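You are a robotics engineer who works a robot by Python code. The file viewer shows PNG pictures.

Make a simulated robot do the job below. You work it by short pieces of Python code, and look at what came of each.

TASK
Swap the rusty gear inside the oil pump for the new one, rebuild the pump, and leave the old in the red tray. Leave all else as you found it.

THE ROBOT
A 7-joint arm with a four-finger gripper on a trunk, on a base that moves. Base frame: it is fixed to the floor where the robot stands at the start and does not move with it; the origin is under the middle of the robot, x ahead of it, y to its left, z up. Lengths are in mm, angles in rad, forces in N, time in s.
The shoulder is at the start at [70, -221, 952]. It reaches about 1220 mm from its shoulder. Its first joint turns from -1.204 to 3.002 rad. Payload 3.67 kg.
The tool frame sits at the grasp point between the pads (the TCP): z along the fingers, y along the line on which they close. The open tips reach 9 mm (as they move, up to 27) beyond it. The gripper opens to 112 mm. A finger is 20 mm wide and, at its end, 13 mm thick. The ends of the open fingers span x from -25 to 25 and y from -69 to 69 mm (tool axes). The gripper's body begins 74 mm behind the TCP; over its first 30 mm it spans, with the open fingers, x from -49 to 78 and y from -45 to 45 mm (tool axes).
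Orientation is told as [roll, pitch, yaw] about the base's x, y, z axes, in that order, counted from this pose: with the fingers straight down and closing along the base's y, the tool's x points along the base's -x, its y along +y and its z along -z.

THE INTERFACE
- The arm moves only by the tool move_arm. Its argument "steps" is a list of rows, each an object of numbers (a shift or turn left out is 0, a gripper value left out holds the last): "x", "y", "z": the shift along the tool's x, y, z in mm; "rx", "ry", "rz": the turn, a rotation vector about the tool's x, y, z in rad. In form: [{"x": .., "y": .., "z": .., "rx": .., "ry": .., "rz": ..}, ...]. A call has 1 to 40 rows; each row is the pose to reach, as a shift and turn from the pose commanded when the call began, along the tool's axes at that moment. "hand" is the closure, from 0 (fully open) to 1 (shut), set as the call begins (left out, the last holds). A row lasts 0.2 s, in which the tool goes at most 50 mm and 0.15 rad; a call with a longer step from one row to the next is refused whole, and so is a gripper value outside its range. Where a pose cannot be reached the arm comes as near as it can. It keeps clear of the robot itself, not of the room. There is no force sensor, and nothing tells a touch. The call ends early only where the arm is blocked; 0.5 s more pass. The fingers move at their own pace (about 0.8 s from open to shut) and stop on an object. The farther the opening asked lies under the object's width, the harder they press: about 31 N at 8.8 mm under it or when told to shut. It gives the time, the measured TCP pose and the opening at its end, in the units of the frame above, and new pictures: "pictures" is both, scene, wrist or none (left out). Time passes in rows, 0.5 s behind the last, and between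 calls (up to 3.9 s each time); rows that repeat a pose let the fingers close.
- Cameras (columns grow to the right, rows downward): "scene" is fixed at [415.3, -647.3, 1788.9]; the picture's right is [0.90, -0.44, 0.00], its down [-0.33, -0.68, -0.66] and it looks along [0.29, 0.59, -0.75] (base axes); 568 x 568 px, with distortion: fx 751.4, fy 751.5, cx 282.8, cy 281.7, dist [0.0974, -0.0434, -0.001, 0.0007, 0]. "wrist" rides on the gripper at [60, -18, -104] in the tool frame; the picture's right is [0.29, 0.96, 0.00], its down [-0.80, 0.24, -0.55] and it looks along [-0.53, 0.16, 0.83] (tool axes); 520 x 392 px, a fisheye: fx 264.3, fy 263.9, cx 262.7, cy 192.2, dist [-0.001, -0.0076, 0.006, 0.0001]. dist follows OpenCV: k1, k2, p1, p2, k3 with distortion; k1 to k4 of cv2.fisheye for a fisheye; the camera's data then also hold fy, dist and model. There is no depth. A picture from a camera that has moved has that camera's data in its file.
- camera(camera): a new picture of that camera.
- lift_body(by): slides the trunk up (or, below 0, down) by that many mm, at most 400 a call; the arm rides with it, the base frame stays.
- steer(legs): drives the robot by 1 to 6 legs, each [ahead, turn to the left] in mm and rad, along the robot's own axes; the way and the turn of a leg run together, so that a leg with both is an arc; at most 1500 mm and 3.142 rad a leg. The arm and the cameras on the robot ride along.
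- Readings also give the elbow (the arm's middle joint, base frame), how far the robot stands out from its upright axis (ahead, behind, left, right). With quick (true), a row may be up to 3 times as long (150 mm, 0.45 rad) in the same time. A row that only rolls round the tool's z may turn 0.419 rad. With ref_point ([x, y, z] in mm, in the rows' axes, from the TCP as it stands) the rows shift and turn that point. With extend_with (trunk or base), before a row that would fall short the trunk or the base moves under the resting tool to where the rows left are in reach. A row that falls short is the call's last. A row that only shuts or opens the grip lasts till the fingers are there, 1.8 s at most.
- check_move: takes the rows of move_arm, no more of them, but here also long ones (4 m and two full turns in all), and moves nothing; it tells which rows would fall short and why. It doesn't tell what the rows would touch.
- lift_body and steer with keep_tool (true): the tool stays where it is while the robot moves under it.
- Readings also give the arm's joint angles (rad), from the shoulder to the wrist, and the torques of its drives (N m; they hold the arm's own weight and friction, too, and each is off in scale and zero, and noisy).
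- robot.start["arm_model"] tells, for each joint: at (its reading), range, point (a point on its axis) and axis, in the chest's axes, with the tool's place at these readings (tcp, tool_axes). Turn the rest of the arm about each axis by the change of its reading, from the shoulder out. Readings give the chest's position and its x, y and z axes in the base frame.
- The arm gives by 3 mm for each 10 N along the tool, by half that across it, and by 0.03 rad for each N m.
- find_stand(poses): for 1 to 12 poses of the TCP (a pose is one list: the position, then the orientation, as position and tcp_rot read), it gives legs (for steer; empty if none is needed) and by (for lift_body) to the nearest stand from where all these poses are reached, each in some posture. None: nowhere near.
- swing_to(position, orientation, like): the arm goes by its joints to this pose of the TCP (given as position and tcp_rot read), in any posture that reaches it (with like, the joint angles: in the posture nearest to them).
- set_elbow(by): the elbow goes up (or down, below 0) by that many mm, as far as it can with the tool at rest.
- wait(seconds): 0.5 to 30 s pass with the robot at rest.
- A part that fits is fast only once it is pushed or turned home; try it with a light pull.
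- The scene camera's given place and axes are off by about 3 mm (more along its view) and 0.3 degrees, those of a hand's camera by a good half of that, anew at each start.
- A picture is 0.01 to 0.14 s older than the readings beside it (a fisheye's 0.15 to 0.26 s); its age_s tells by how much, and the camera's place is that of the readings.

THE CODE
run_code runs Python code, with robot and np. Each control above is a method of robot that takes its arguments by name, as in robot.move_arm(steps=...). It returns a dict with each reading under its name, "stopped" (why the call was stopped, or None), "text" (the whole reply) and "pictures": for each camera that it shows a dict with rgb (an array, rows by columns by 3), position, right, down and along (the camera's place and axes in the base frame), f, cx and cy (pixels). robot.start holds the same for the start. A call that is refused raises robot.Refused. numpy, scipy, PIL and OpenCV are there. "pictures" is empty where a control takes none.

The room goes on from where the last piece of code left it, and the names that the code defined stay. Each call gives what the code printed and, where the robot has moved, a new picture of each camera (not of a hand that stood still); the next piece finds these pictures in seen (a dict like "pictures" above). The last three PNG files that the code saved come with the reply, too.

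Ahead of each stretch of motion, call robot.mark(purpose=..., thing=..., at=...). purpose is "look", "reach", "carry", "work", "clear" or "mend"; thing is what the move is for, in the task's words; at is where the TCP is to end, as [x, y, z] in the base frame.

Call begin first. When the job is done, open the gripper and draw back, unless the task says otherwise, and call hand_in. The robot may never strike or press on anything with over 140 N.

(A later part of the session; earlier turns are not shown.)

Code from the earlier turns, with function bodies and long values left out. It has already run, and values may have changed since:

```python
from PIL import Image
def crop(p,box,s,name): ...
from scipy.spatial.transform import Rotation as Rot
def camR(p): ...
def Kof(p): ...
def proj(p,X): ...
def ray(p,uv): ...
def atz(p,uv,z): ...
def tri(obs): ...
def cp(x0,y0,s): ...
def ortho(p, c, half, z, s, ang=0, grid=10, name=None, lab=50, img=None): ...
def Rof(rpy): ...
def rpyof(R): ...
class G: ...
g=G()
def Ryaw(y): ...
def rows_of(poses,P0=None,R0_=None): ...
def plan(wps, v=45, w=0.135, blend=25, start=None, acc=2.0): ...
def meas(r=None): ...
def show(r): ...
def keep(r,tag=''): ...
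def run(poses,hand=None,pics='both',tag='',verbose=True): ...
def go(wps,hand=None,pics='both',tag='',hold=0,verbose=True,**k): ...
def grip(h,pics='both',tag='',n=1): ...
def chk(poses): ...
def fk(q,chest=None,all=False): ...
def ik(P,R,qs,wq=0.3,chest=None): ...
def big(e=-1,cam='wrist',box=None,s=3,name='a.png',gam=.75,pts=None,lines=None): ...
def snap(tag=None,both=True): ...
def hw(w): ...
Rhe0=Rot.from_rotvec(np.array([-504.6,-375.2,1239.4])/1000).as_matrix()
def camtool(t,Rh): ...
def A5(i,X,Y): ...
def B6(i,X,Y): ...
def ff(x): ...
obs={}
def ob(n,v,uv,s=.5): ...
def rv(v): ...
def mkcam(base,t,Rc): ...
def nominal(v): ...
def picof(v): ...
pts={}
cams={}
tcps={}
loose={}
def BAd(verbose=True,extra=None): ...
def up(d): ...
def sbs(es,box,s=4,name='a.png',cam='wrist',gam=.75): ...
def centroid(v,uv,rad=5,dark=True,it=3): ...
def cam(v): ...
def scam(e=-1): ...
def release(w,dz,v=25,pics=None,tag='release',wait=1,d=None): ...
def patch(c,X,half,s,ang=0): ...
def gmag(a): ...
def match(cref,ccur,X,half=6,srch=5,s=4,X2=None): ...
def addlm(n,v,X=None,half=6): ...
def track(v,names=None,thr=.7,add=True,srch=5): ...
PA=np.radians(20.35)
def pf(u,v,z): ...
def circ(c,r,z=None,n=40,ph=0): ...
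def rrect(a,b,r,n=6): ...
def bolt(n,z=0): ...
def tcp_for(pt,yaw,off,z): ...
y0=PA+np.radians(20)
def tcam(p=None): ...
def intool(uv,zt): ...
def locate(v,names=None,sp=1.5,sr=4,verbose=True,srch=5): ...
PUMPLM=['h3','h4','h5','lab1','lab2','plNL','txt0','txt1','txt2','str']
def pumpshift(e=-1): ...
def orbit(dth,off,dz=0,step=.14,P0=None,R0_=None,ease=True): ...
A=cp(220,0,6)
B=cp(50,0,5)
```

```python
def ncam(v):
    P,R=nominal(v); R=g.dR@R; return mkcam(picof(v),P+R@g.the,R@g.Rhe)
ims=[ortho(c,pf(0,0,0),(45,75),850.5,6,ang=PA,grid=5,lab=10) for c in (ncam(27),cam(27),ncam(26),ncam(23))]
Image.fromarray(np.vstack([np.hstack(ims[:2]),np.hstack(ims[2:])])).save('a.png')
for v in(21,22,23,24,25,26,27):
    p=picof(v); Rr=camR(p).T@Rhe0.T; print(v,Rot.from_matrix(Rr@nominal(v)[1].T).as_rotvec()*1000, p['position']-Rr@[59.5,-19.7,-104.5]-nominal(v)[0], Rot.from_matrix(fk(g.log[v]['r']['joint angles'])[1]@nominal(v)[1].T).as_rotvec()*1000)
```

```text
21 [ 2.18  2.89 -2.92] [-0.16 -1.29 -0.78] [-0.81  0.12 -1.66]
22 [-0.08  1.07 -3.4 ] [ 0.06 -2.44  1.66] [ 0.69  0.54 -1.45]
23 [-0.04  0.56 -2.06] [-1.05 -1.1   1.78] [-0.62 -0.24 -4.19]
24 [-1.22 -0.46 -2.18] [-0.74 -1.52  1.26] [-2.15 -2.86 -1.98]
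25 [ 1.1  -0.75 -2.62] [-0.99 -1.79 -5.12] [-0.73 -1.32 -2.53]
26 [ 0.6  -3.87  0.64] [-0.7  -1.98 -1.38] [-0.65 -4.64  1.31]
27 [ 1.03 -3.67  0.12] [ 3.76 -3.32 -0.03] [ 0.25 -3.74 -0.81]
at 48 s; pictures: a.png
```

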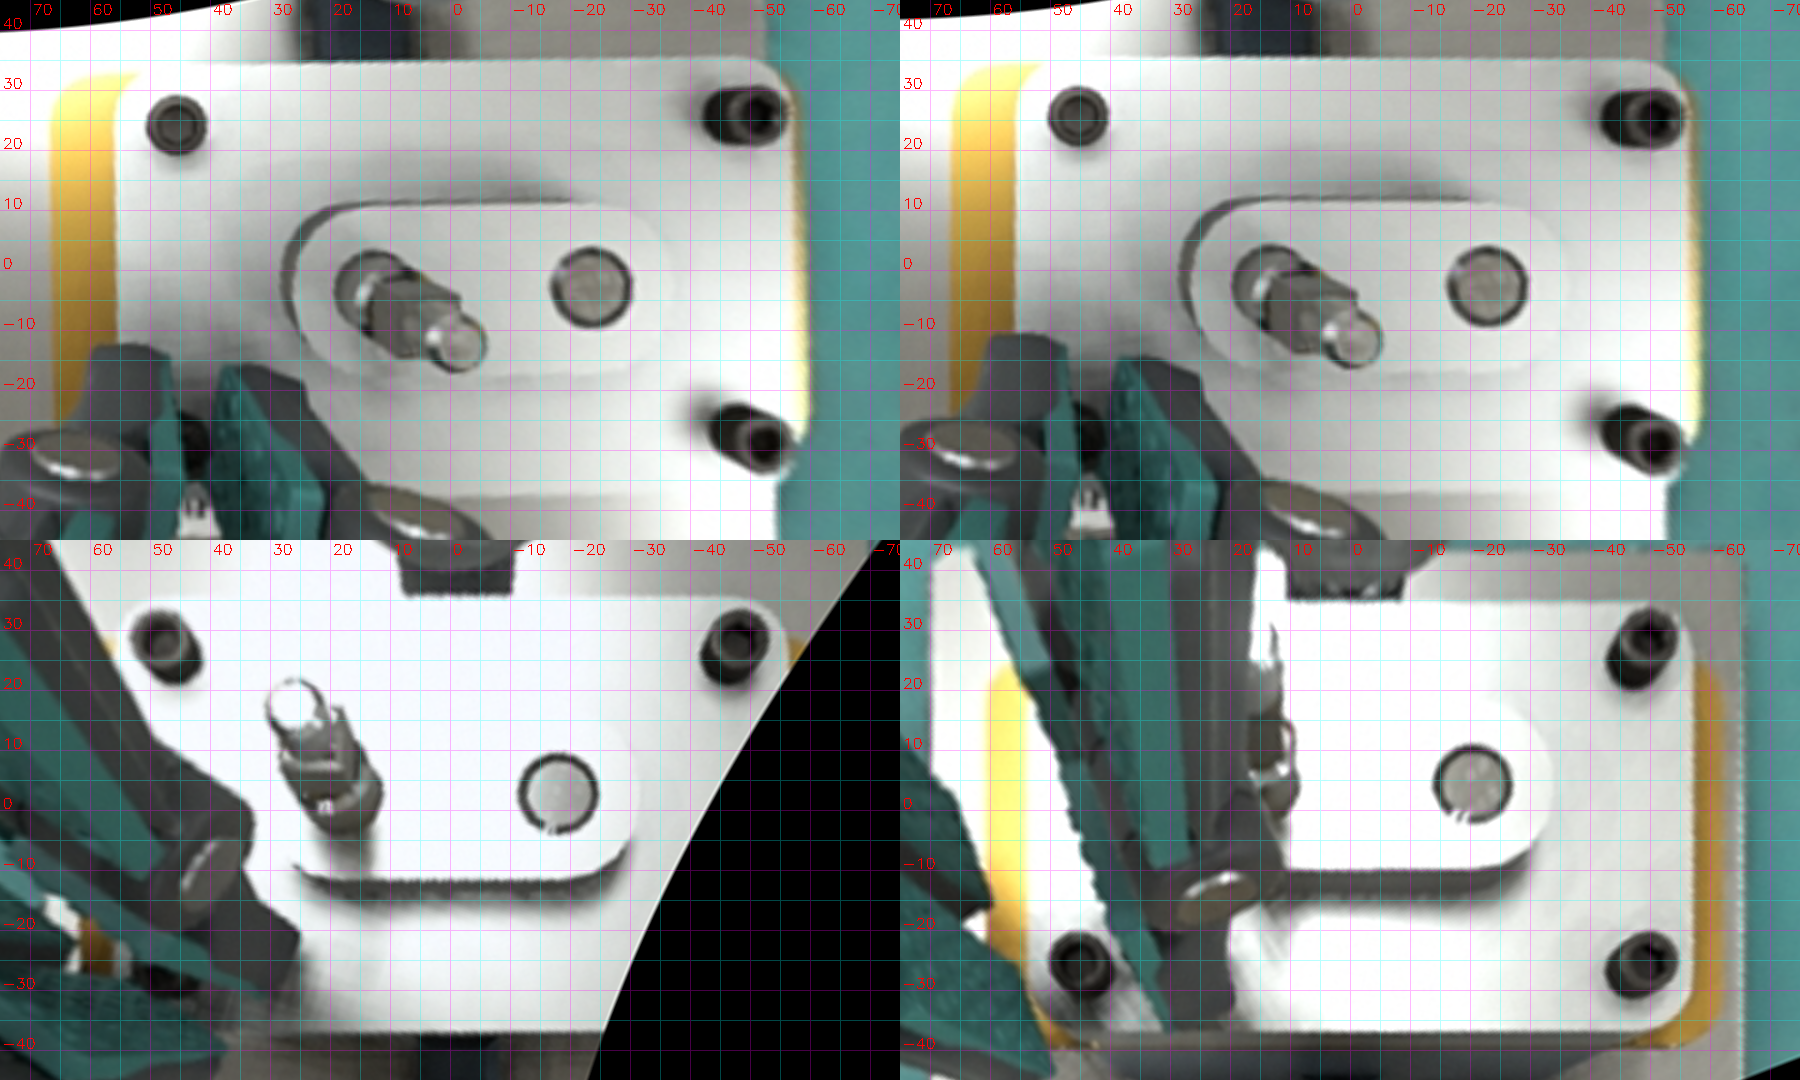

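```python
r=go([(up(3.5),None,3)],tag='pull NL',acc=1,pics=None); snap()
sbs([27,28],(210,0,480,200),s=3.4,gam=.6)
for v in(27,28): print(centroid(v,A(378,220),13),centroid(v,A(1360,470),12),centroid(v,A(1205,960),11))
```

```text
[28] pull NL t 49.0 P [ 675.2 -161.3  875.7] err [ 2.16 -0.36 -4.3 ] rerr(mrad) [ 4.29 -1.25  0.96] w 8.5 stop None 
   q [2.281, 0.717, 0.965, 1.946, -1.112, -1.309, -2.318] tau [48.55, -11.19, 18.58, -8.97, 0.39, -1.05, 0.14] chest z 953.5
[282.58  36.91] [445.32  77.61] [419.46 159.17]
[284.64  37.24] [445.74  81.  ] [418.27 161.39]
at 49 s; pictures: scene, wrist, a.png
```

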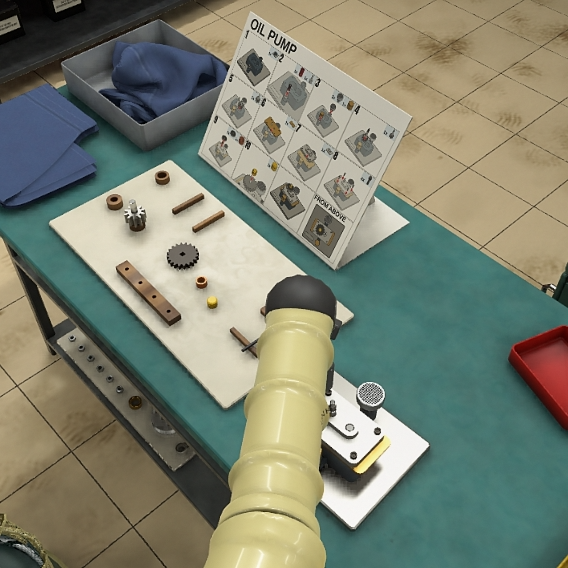

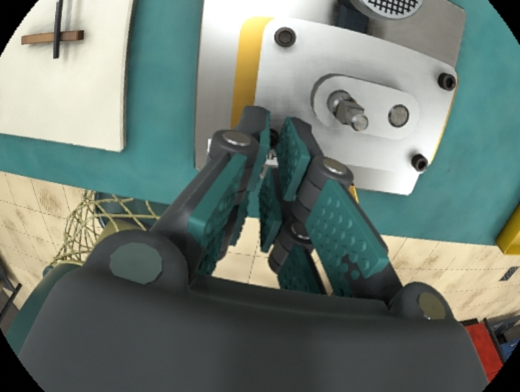

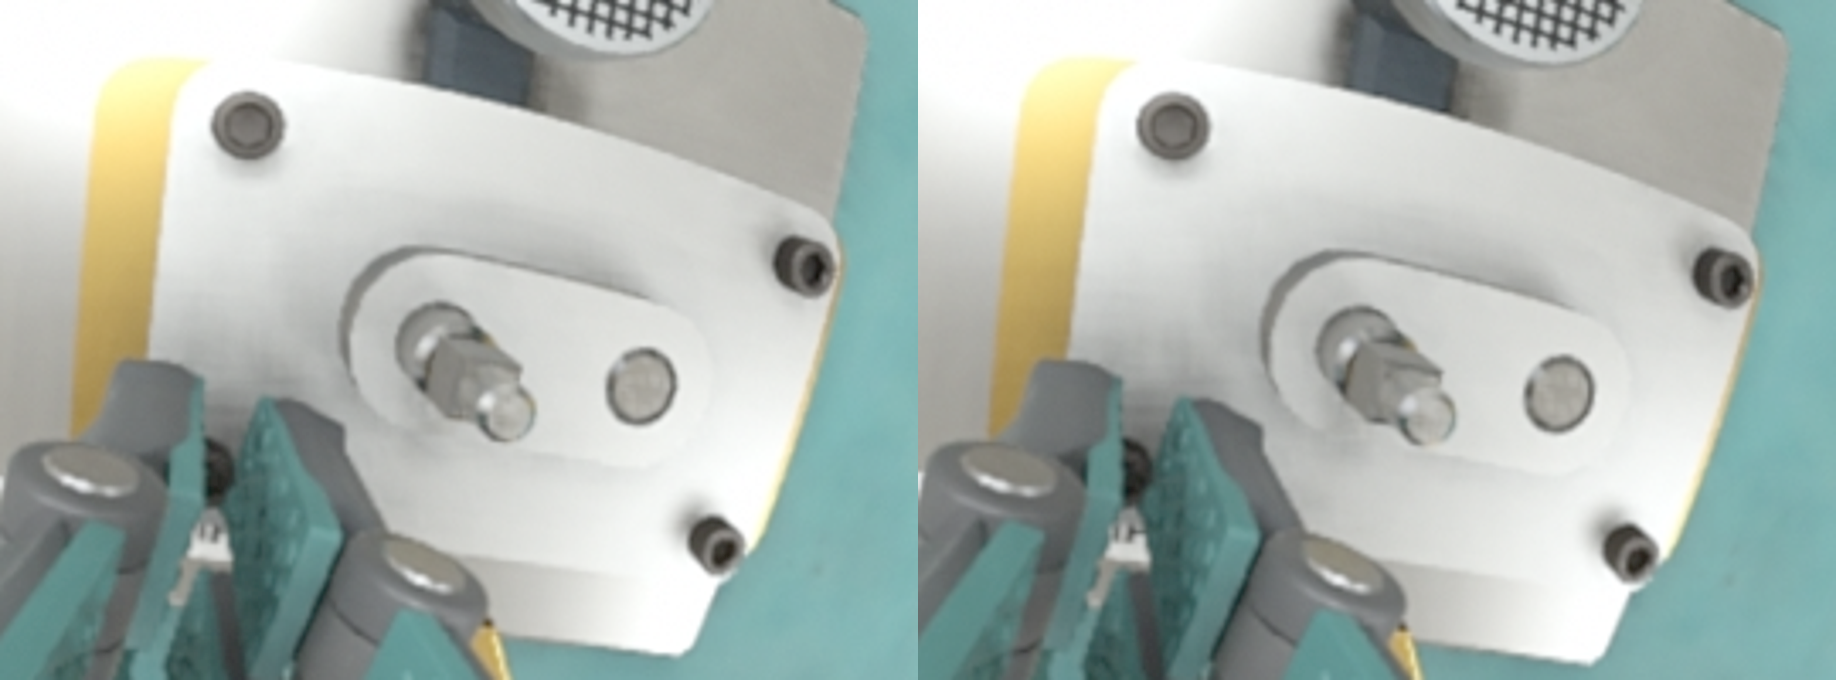

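```python
Pq=g.P.copy(); Pq[2]=876
r=run([(Pq,g.R)],None,None,'relax'); r=run([(Pq,g.R)]*2,hw(19),None,'open NL'); snap()
e=len(g.log)-1
ims=[ortho(ncam(v),bolt(n),9,856,45,ang=PA,grid=0) for v,n in((23,'NL'),(e,'NL'),(e,'FL'))]
im=np.hstack(ims); im=np.clip(255*(im/140.)**.7,0,255).astype(np.uint8); Image.fromarray(im).save('a.png')
sbs([23,e],(210,70,330,200),s=7,gam=.5,name='b.png')
```

```text
[29] relax t 49.5 P [ 675.  -161.3  875.7] err [ 1.96 -0.36 -0.3 ] rerr(mrad) [ 4.39 -7.33 -0.04] w 8.5 stop None 
   q [2.283, 0.717, 0.963, 1.948, -1.115, -1.306, -2.314] tau [41.1, -10.68, 15.28, -4.15, 1.18, -0.91, 0.15] chest z 953.9
[30] open NL t 50.3 P [ 673.2 -162.2  876.3] err [ 0.16 -1.26  0.3 ] rerr(mrad) [-2.59 -2.51 -0.05] w 18.7 stop None 
   q [2.285, 0.716, 0.96, 1.95, -1.115, -1.311, -2.313] tau [41.2, -12.11, 15.73, -8.35, 0.18, 0.09, 0.15] chest z 953.7
at 50 s; pictures: scene, wrist, b.png
```

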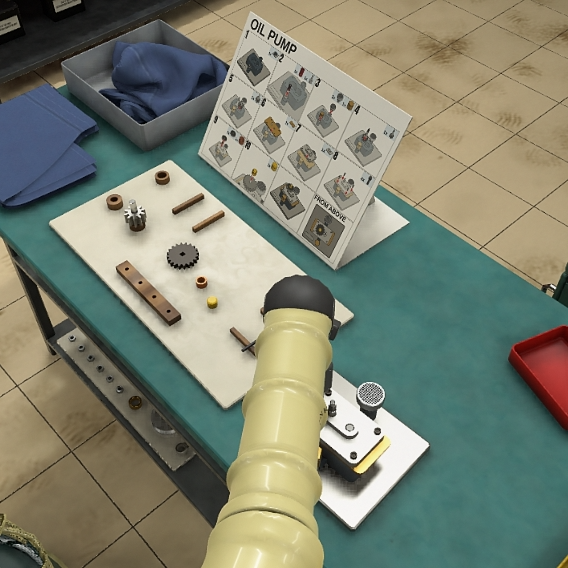

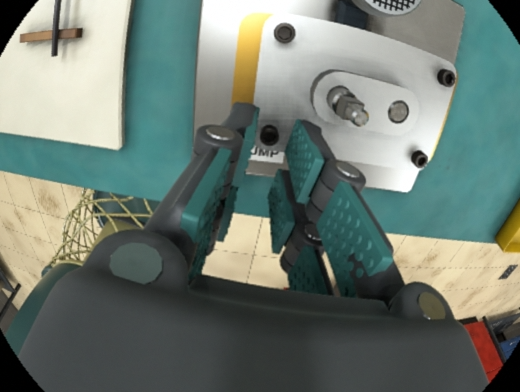

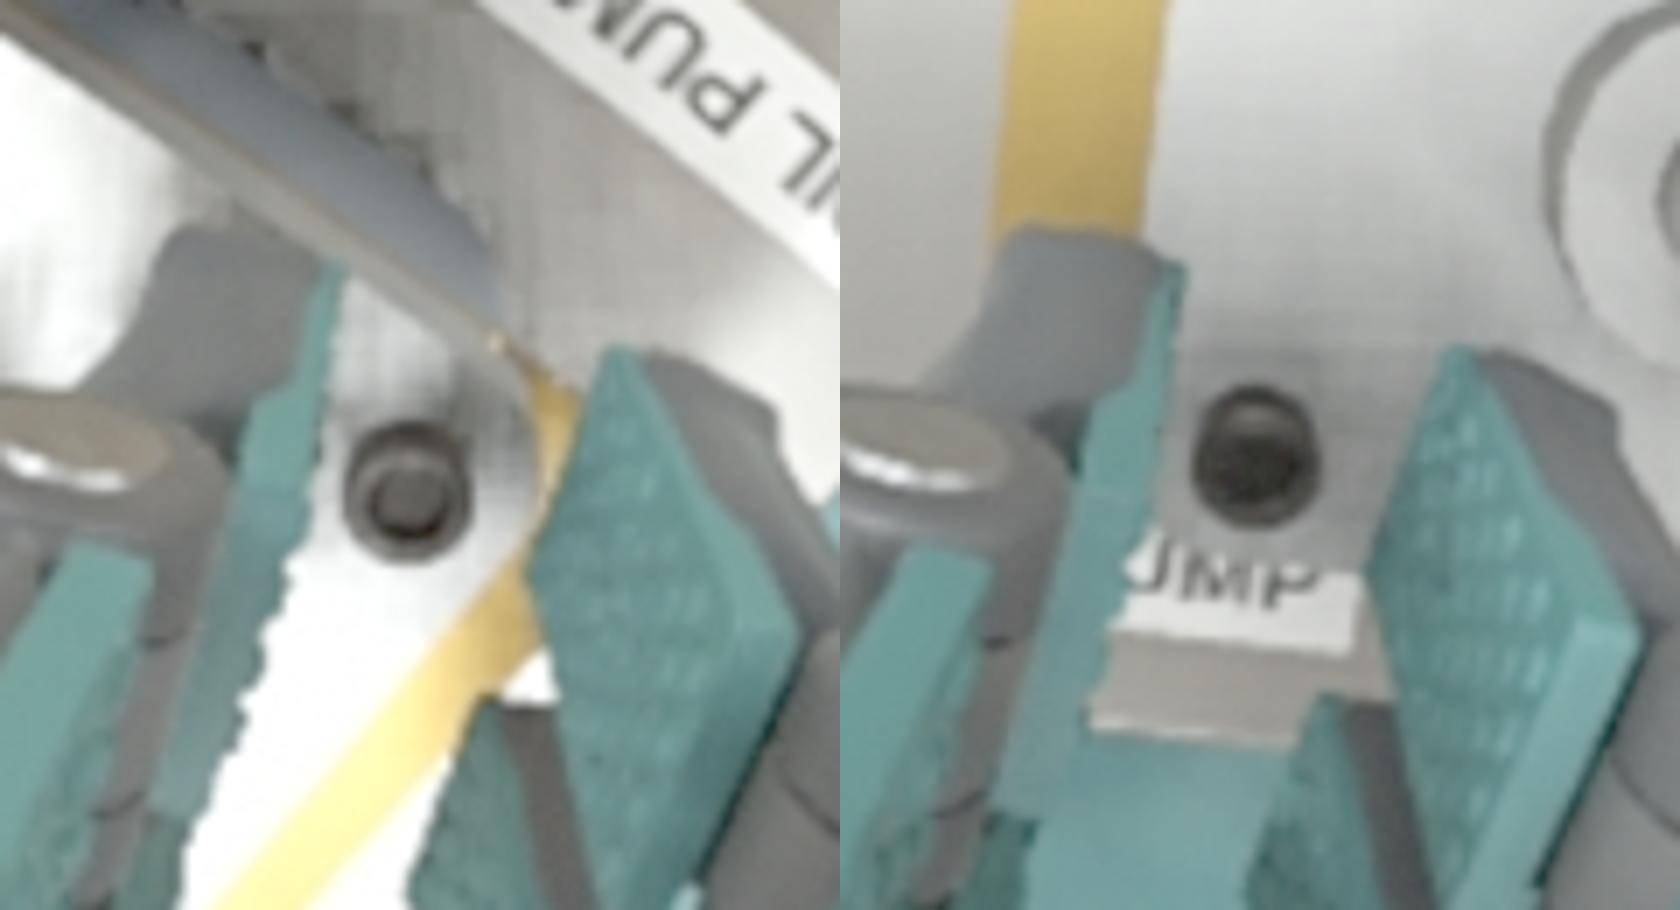

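```python
def avgpic(n=8,c='wrist'):
    L=[robot.camera(camera=c)['pictures'][c] for i in range(n)]
    A_=np.mean([p['rgb'].astype(float) for p in L],0); print('frame diffs',[round(float(np.abs(p['rgb']-A_).mean()),1) for p in L])
    p=dict(L[-1]); p['rgb']=np.round(A_).astype(np.uint8); return p
g.log[30]['pics']['wrist']=avgpic(10)
def headview(c,X,half=7,s=50,lo=None):
    X=np.array(X,float); uv=proj(c,X); im=ortho(c,X,half,X[2],s,ang=PA,grid=0).astype(float).mean(2)
    yy,xx=np.mgrid[:im.shape[0],:im.shape[1]]; m=np.hypot(yy-half*s,xx-half*s)<4*s; a,b=np.percentile(im[m],[1,99])
    return np.clip((im-a)/(b-a)*220+10,0,255).astype(np.uint8)
c=ncam(30)
Image.fromarray(np.hstack([headview(ncam(23),atz(ncam(23),cp(210,70,7)(408,500),856),6),headview(c,atz(c,cp(210,70,7)(1255-840,465),856),6),headview(c,atz(c,centroid(30,(284,33),13),856),6)])).save('a.png')
```

```text
frame diffs [2.9, 3.6, 8.7, 6.9, 5.4, 1.3, 0.8, 1.2, 0.7, 0.9]
at 50 s; pictures: a.png
```

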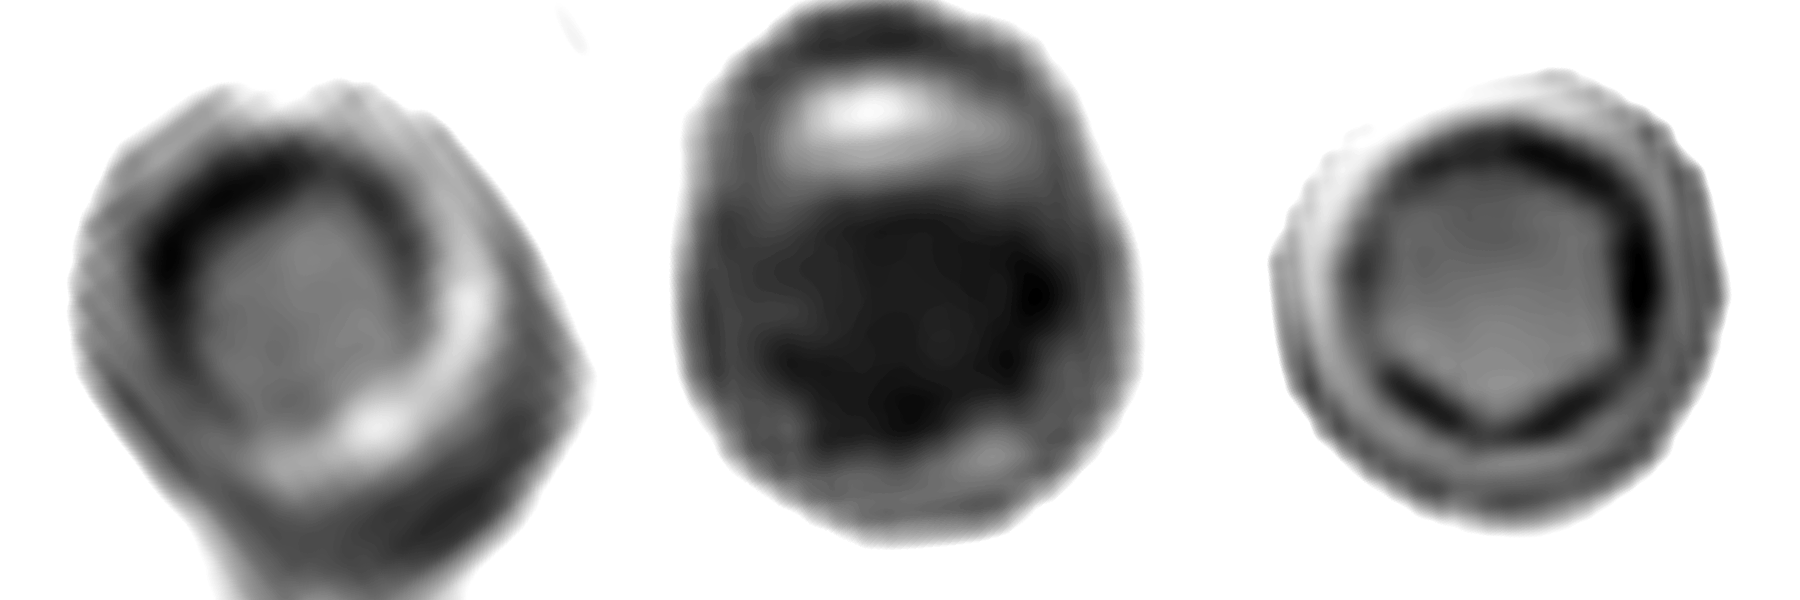

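```python
def spin(dth,off=(0,0),dz=0,step=.36,hand=None,pre=0,hold=0,pics=None,tag='spin',verbose=True):
    # turn about the vertical through a tool point (positive = anticlockwise from above)
    L=abs(dth)/step; a=min(1.5,L); n=max(1,int(np.ceil(L+a-1e-5))); tt=np.linspace(0,L+a,n+1)[1:]
    s=np.clip(np.where(tt<a,tt**2/(2*a),np.where(tt>L,L-(L+a-tt)**2/(2*a),tt-a/2))/L,0,1)
    s=np.r_[np.zeros(pre),s,np.ones(hold)]
    rows=[dict(rz=float(-dth*k),z=float(-dz*k)) if dz else dict(rz=float(-dth*k)) for k in s]; kw={}
    if hand is not None: kw['hand']=float(hand); g.hand=float(hand)
    if pics: kw['pictures']=pics
    r=robot.move_arm(steps=rows,ref_point=[float(off[0]),float(off[1]),0.],**kw)
    piv=g.P+g.R@np.array([off[0],off[1],0.]); Q=Rot.from_rotvec(g.R[:,2]*-dth).as_matrix()
    g.P=piv+Q@(g.P-piv)-g.R[:,2]*dz; g.R=Q@g.R; keep(r,tag)
    if r['stopped']: print('STOPPED',r['text'])
    if verbose: print('[%d]'%(len(g.log)-1),tag,end=' '); show(r)
    return r
robot.mark(purpose='reach',thing='near left cover bolt',at=[693,-152,876])
r=spin(-np.radians(150),(11,0),hold=1,tag='back NL'); g.log[-1]['pics']['wrist']=avgpic(10)
e=len(g.log)-1; locate(e,PUMPLM)
ims=[]
for v in (22,23,e): ims.append(headview(cam(v),pf(-26.5,45.5,856),7,40))
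Image.fromarray(np.hstack(ims)).save('a.png'); sbs([22,e],(245,110,295,160),s=16,gam=.5,name='b.png')
```

```text
Traceback (most recent call last):
  File "code42", line 17, in <module>
    r=spin(-np.radians(150),(11,0),hold=1,tag='back NL'); g.log[-1]['pics']['wrist']=avgpic(10)
  File "code42", line 10, in spin
    r=robot.move_arm(steps=rows,ref_point=[float(off[0]),float(off[1]),0.],**kw)
Refused: row 2 steps farther than a row can; nothing moved
at 50 s; pictures: scene, wrist
```

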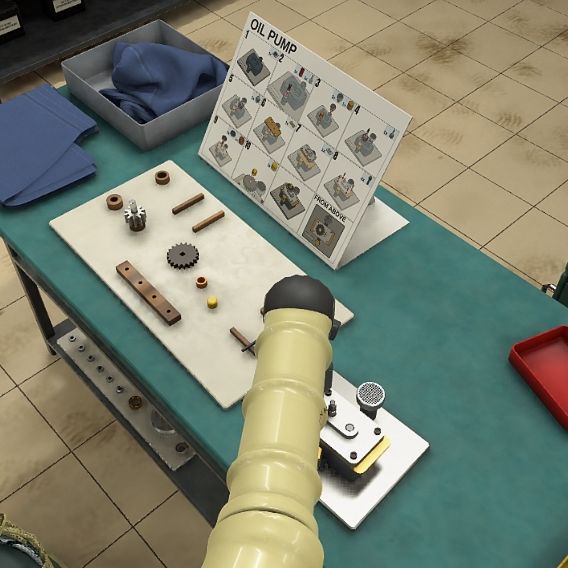

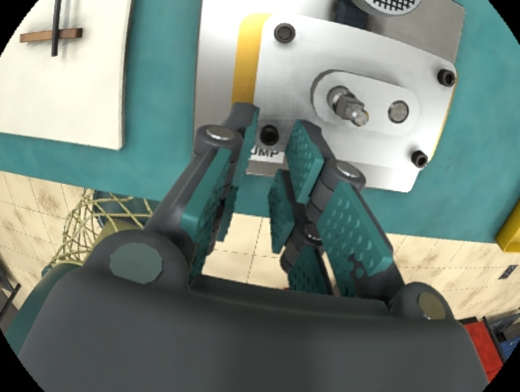

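```python
p=orbit(-np.radians(150),(11,0),step=.148); r=run(p+p[-1:],pics=None,tag='back NL'); g.log[-1]['pics']['wrist']=avgpic(10)
e=len(g.log)-1; locate(e,PUMPLM)
ims=[]
for v in (22,23,e): ims.append(headview(cam(v),pf(-26.5,45.5,856),7,40))
Image.fromarray(np.hstack(ims)).save('a.png'); sbs([22,e],(245,110,295,160),s=16,gam=.5,name='b.png')
```

```text
[31] back NL t 54.7 P [ 693.6 -152.4  876.5] err [ 1.36 -0.56  0.5 ] rerr(mrad) [ 2.82 -0.23 -0.24] w 18.7 stop None 
   q [2.541, 0.429, 0.541, 1.895, -0.761, -1.009, 0.042] tau [40.44, -8.82, 8.9, -13.08, 0.08, 0.01, 0.06] chest z 953.2
frame diffs [4.5, 1.3, 2.2, 13.1, 6.6, 1.8, 7.4, 7.1, 4.2, 1.5]
loc 31 d [ 0.14  0.98  0.33  0.4   1.41 12.41] n 9 res 0.74
at 55 s; pictures: scene, wrist, a.png, b.png
```

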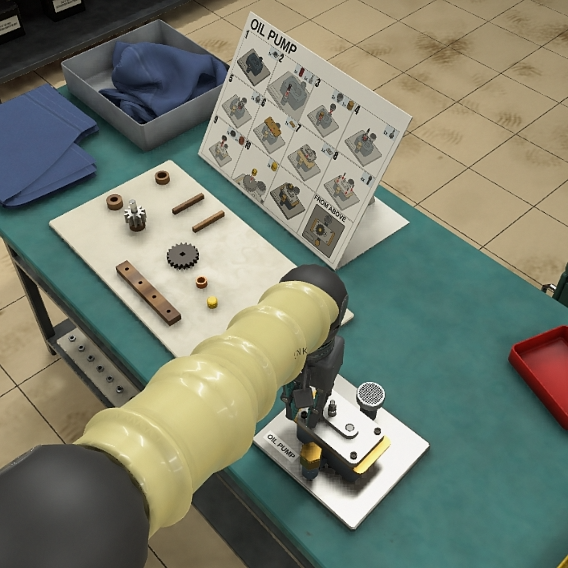

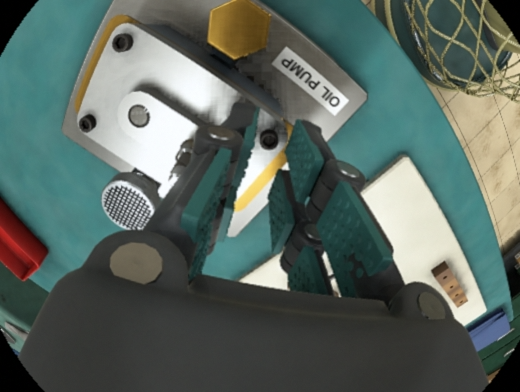

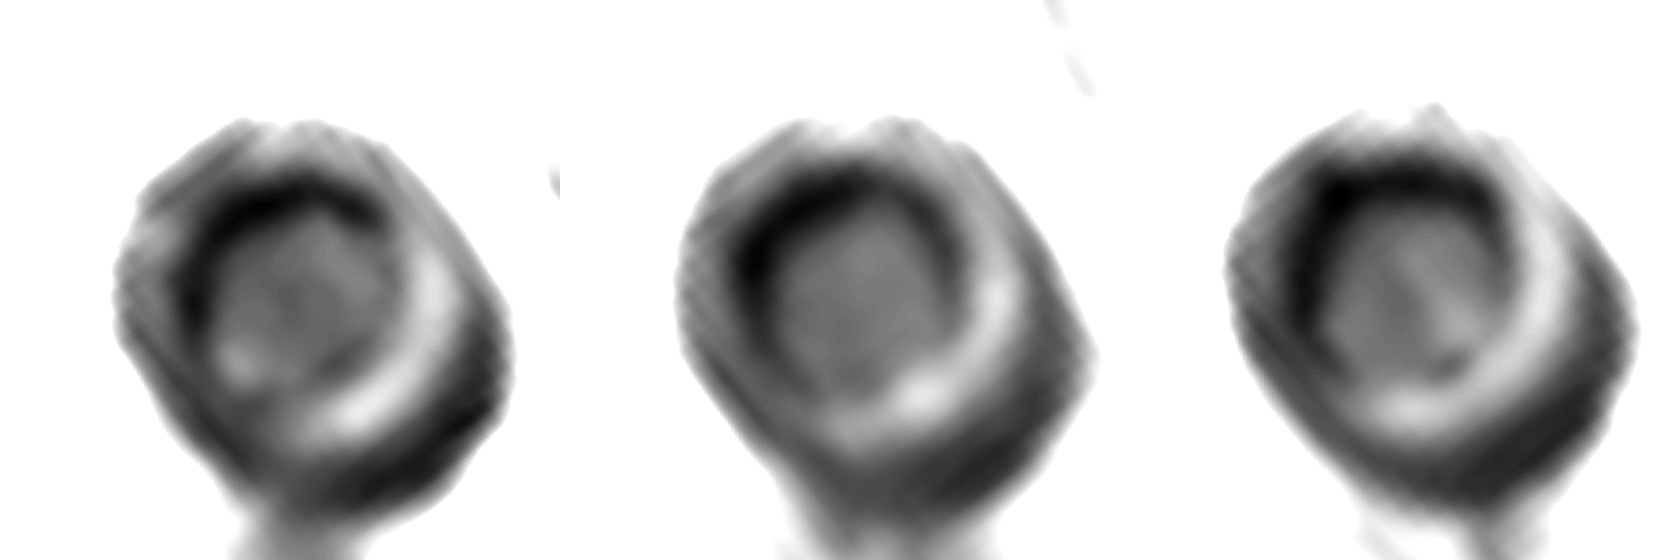

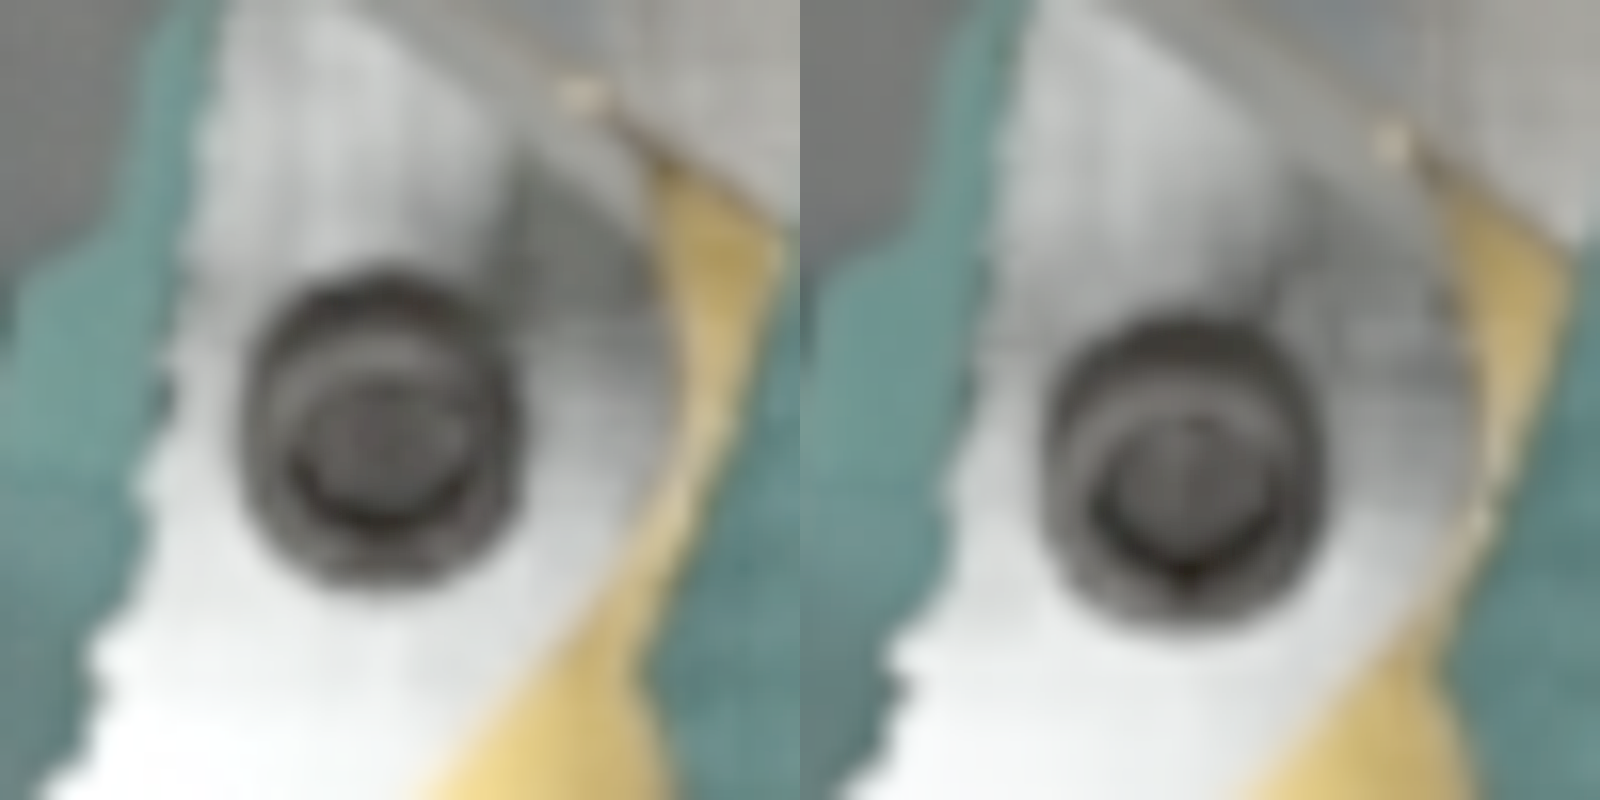

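```python
for v,uv,z in [(22,cp(245,110,16)(381,455),856),(23,cp(210,70,7)(408,500),856),(30,cp(210,70,7)(415,468),856.4),(31,cp(245,110,16)(387,495),856.4)]:
    Pn,Rn=nominal(v); zt=(Pn[2] if v!=23 else 874.4)-z; t=intool(uv,zt); print(v,t,Pn+Rn@t, Pn+Rn@[11,0,0], atz(ncam(v),uv,z))
```

```text
22 [11.77 -1.11 20.  ] [ 684.44 -159.3   856.  ] [ 684.31 -157.96  876.  ] [ 684.43 -159.34  856.  ]
23 [10.73 -1.07 18.4 ] [ 684.91 -159.7   855.1 ] [ 684.01 -159.06  873.5 ] [ 684.72 -160.06  856.  ]
30 [12.79 -1.17 19.6 ] [ 685.42 -157.5   856.4 ] [ 683.86 -158.96  876.  ] [ 685.39 -157.51  856.4 ]
31 [10.67 -0.57 19.6 ] [ 684.48 -159.18  856.4 ] [ 683.86 -158.96  876.  ] [ 684.47 -159.23  856.4 ]
at 55 s; pictures: none, as the robot has not moved
```

```python
piv={'NL':np.array([684.95,-158.4])}
def fkerr(r=None):
    r=r or g.last; return fk(r['joint angles'],r['chest position'])[0]-g.P
robot.mark(purpose='work',thing='near left cover bolt',at=[677,-166,877])
P,R=tcp_for(piv['NL'],y0,(11,0),874.8)
run([(P,R)]*2,1,None,'regrip')
p=orbit(np.radians(180),(11,0),dz=.5,step=.148); p+=[(p[-1][0]+[0,0,3],p[-1][1])]*2
r=run(p,None,None,'stroke NL'); snap(); print(fkerr())
sbs([len(g.log)-1],(200,0,480,200),s=4,gam=.6)
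```

```text
[32] regrip t 55.2 P [ 693.6 -153.4  875.4] err [ 0.27 -2.12  0.6 ] rerr(mrad) [ 2.06 -0.88  0.76] w 10.1 stop None 
   q [2.538, 0.428, 0.541, 1.894, -0.761, -1.009, 0.042] tau [39.61, -9.72, 9.31, -10.56, 0.61, 0.04, 0.11] chest z 953.3
[33] stroke NL t 60.3 P [ 677.1 -166.7  875.4] err [ 0.53 -1.18 -2.9 ] rerr(mrad) [-3.47  0.99  1.36] w 10.1 stop None 
   q [2.232, 0.742, 1.026, 1.937, -1.145, -1.361, -2.831] tau [44.7, -12.83, 19.57, -9.6, 0.07, 0.64, 0.16] chest z 951.3
[ 1.01 -1.8  -2.13]
at 60 s; pictures: scene, wrist, a.png
```

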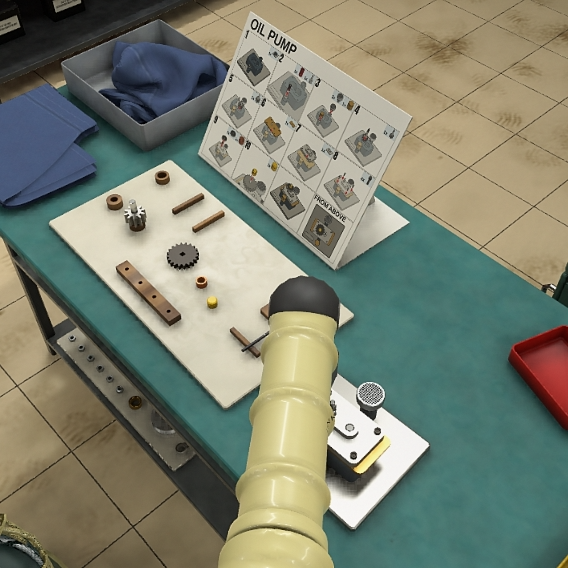

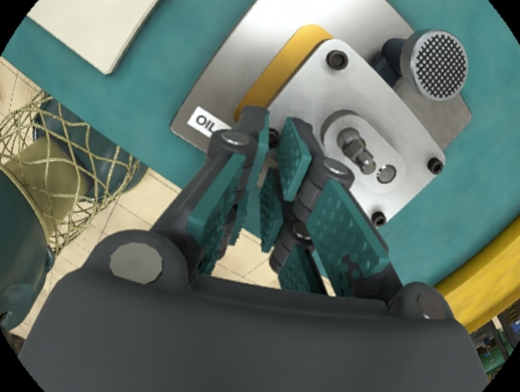

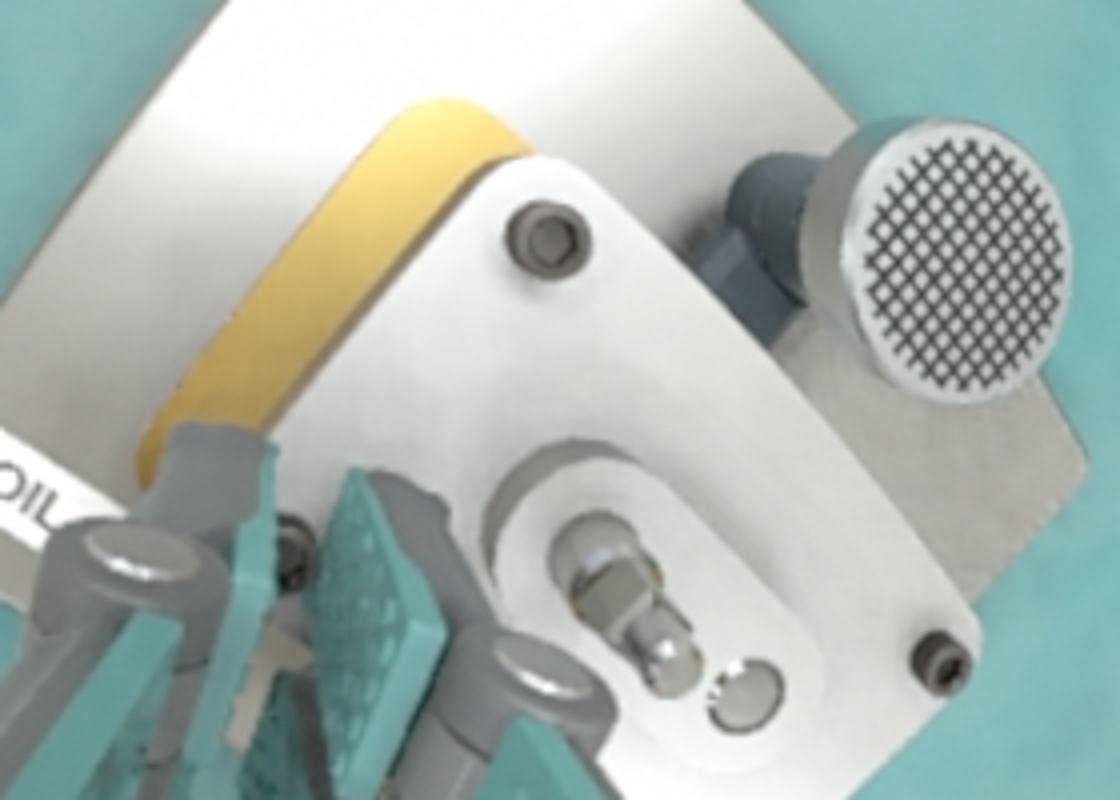

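```python
g.turn={'NL':330.}; g.zg={'NL':875.2}
def backswing(n,h0,z,off=(11,0),w=17,pics=None):
    # open, and swing the open fingers round the head to heading h0 (deg, pump axes)
    Pq=g.P.copy(); Pq[2]=z+.6; cur=g.head; p=[(Pq,g.R)]+orbit(np.radians(h0-cur),off,dz=-.6,step=.148,P0=Pq); g.head=h0
    return run(p,hw(w),pics,'back '+n,verbose=False)
def stroke(n,deg,off=(11,0),pitch=1.,test=3.,pics=None,bias=0.):
    p=[(g.P.copy(),g.R)]*1+orbit(np.radians(deg),off,dz=pitch*deg/360+bias,step=.148)
    if test: p+=[(p[-1][0]+[0,0,test],p[-1][1])]
    r=run(p,1,pics,'stroke '+n,verbose=False); g.head+=deg; g.turn[n]+=deg; g.zg[n]+=pitch*deg/360
    P,_=meas(); print(len(g.log)-1,n,'turn',g.turn[n],'dz read %.1f fk %.1f'%(P[2]-g.P[2],fkerr()[2]),'w',r['gripper_width'],'tau',r['joint torques'],'q7',r['joint angles'][6],r['stopped'])
    return P[2]-g.P[2],fkerr()[2]
g.head=200
for k in range(2):
    backswing('NL',25,g.zg['NL']); a=stroke('NL',180,test=3); snap(both=False)
    if np.mean(a)>-1.2: break
sbs([len(g.log)-1],(200,0,480,200),s=4,gam=.6)
```

```text
35 NL turn 510.0 dz read -3.3 fk -1.2 w 9.9 tau [47.1, -11.14, 18.61, -7.82, 0.68, -0.45, 0.02] q7 -2.915 None
37 NL turn 690.0 dz read -3.7 fk -2.7 w 9.8 tau [50.7, -10.21, 20.0, -11.6, -0.38, -0.38, 0.07] q7 -2.913 None
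at 82 s; pictures: scene, wrist, a.png
```

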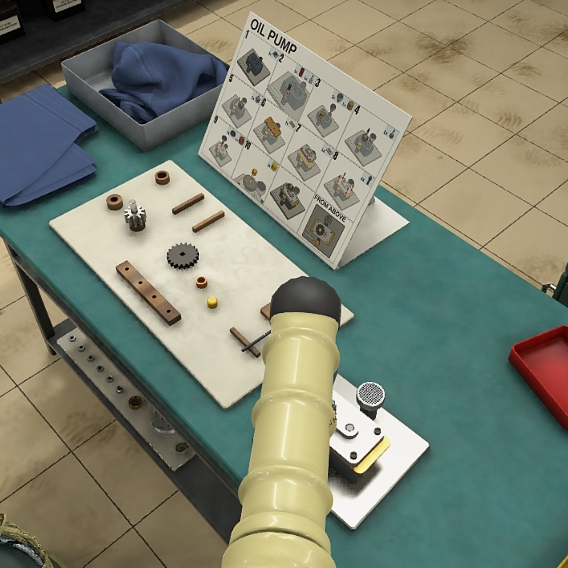

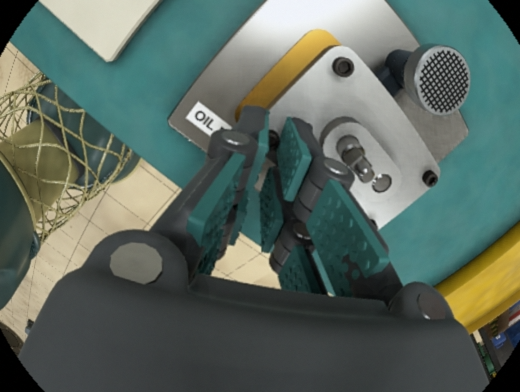

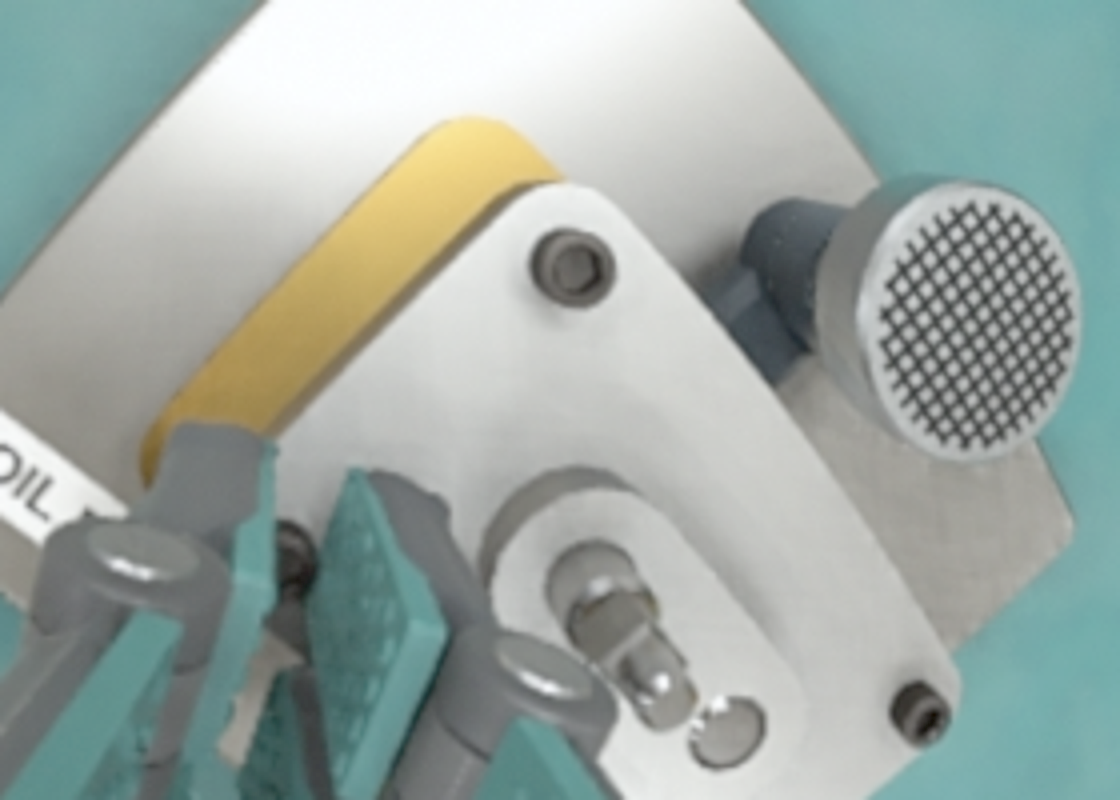

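```python
backswing('NL',25,g.zg['NL']); g.log[-1]['pics']['wrist']=avgpic(4)
e=len(g.log)-1; locate(e,PUMPLM,sr=10)
ims=[]
for v in (22,31,e): ims.append(ortho(cam(v),pf(-26.5,45.5,856),12,856,22,ang=PA,grid=2,lab=10))
Image.fromarray(np.hstack(ims)).save('a.png'); big(e,'scene',(290,400,330,430),24,'b.png'); print([cam(v)['position']-pf(-26.5,45.5,856) for v in(22,31,e)])
```

```text
frame diffs [3.8, 4.7, 0.9, 1.8]
loc 38 d [ 0.23  1.05 -0.17 -0.55  0.62  4.85] n 8 res 0.22
Traceback (most recent call last):
  File "code47", line 6, in <module>
    Image.fromarray(np.hstack(ims)).save('a.png'); big(e,'scene',(290,400,330,430),24,'b.png'); print([cam(v)['position']-pf(-26.5,45.5,856) for v in(22,31,e)])
                                                   ~~~^^^^^^^^^^^^^^^^^^^^^^^^^^^^^^^^^^^^^^^^
  File "code8", line 5, in big
    p=g.log[e]['pics'][cam] if isinstance(e,int) else e
      ~~~~~~~~~~~~~~~~^^^^^
KeyError: 'scene'
at 87 s; pictures: scene, wrist, a.png
```

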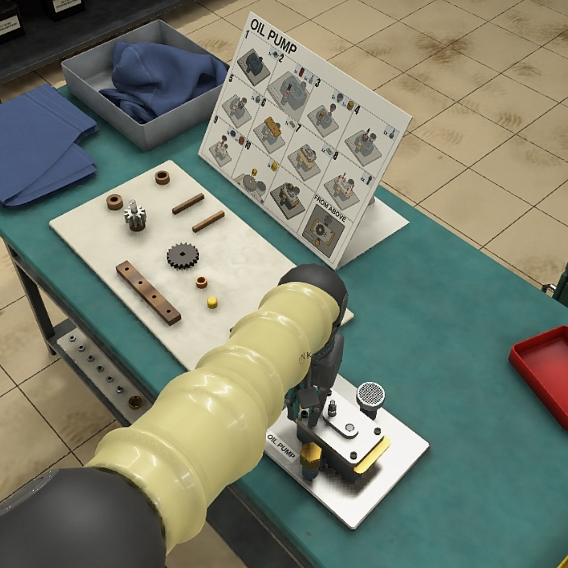

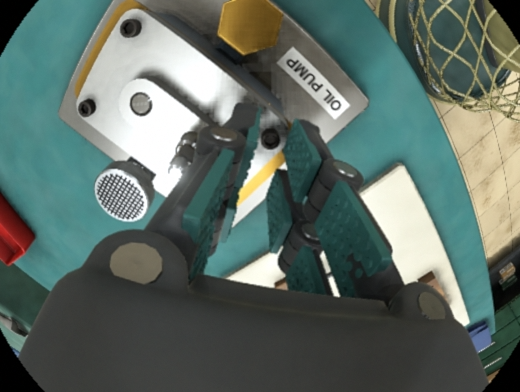

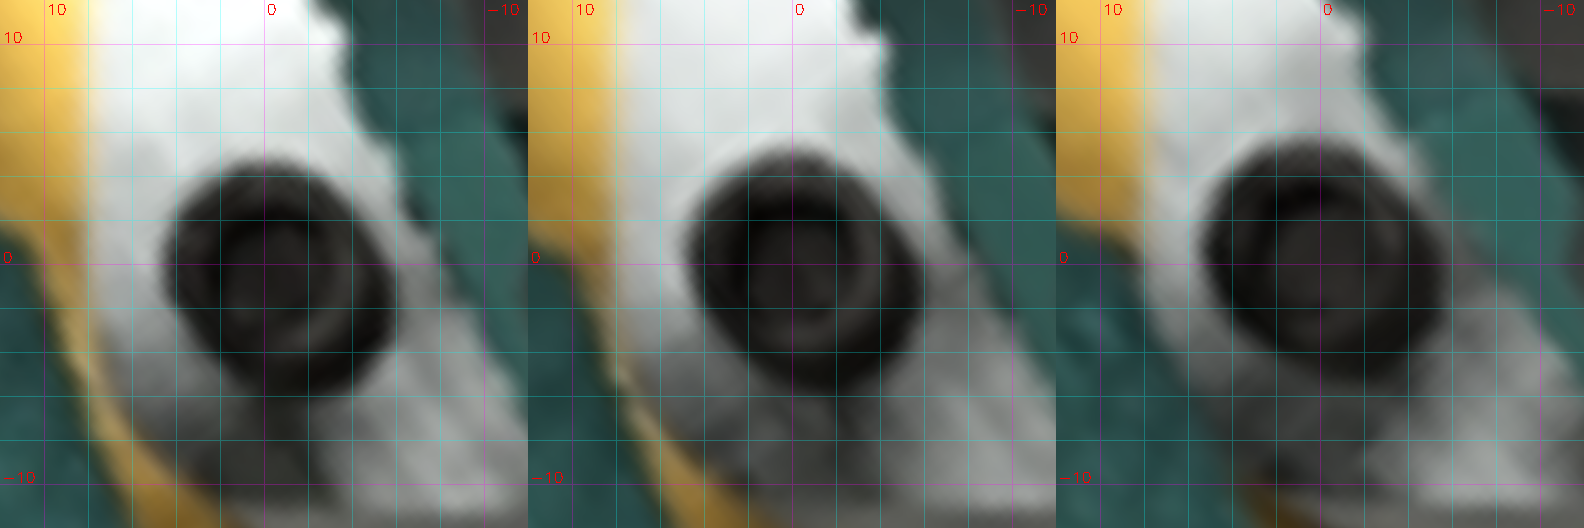

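```python
def free(a): return .6*a[0]+.4*a[1]>-1.0
a=stroke('NL',180); snap(both=False)
for k in range(2):
    if free(a): break
    backswing('NL',25,g.zg['NL']); a=stroke('NL',180); snap(both=False)
sbs([37,len(g.log)-1],(200,0,480,200),s=3.4,gam=.6)
```

```text
39 NL turn 870.0 dz read -2.1 fk -1.6 w 8.8 tau [46.22, -12.8, 19.53, -7.62, 0.86, 0.33, 0.1] q7 -2.915 None
41 NL turn 1050.0 dz read -3.2 fk -1.6 w 8.8 tau [47.61, -11.3, 18.69, -9.47, -0.32, 0.52, 0.01] q7 -2.909 None
43 NL turn 1230.0 dz read -1.7 fk -1.0 w 8.7 tau [45.9, -11.18, 18.32, -8.74, -0.38, 0.59, 0.18] q7 -2.911 None
at 114 s; pictures: scene, wrist, a.png
```

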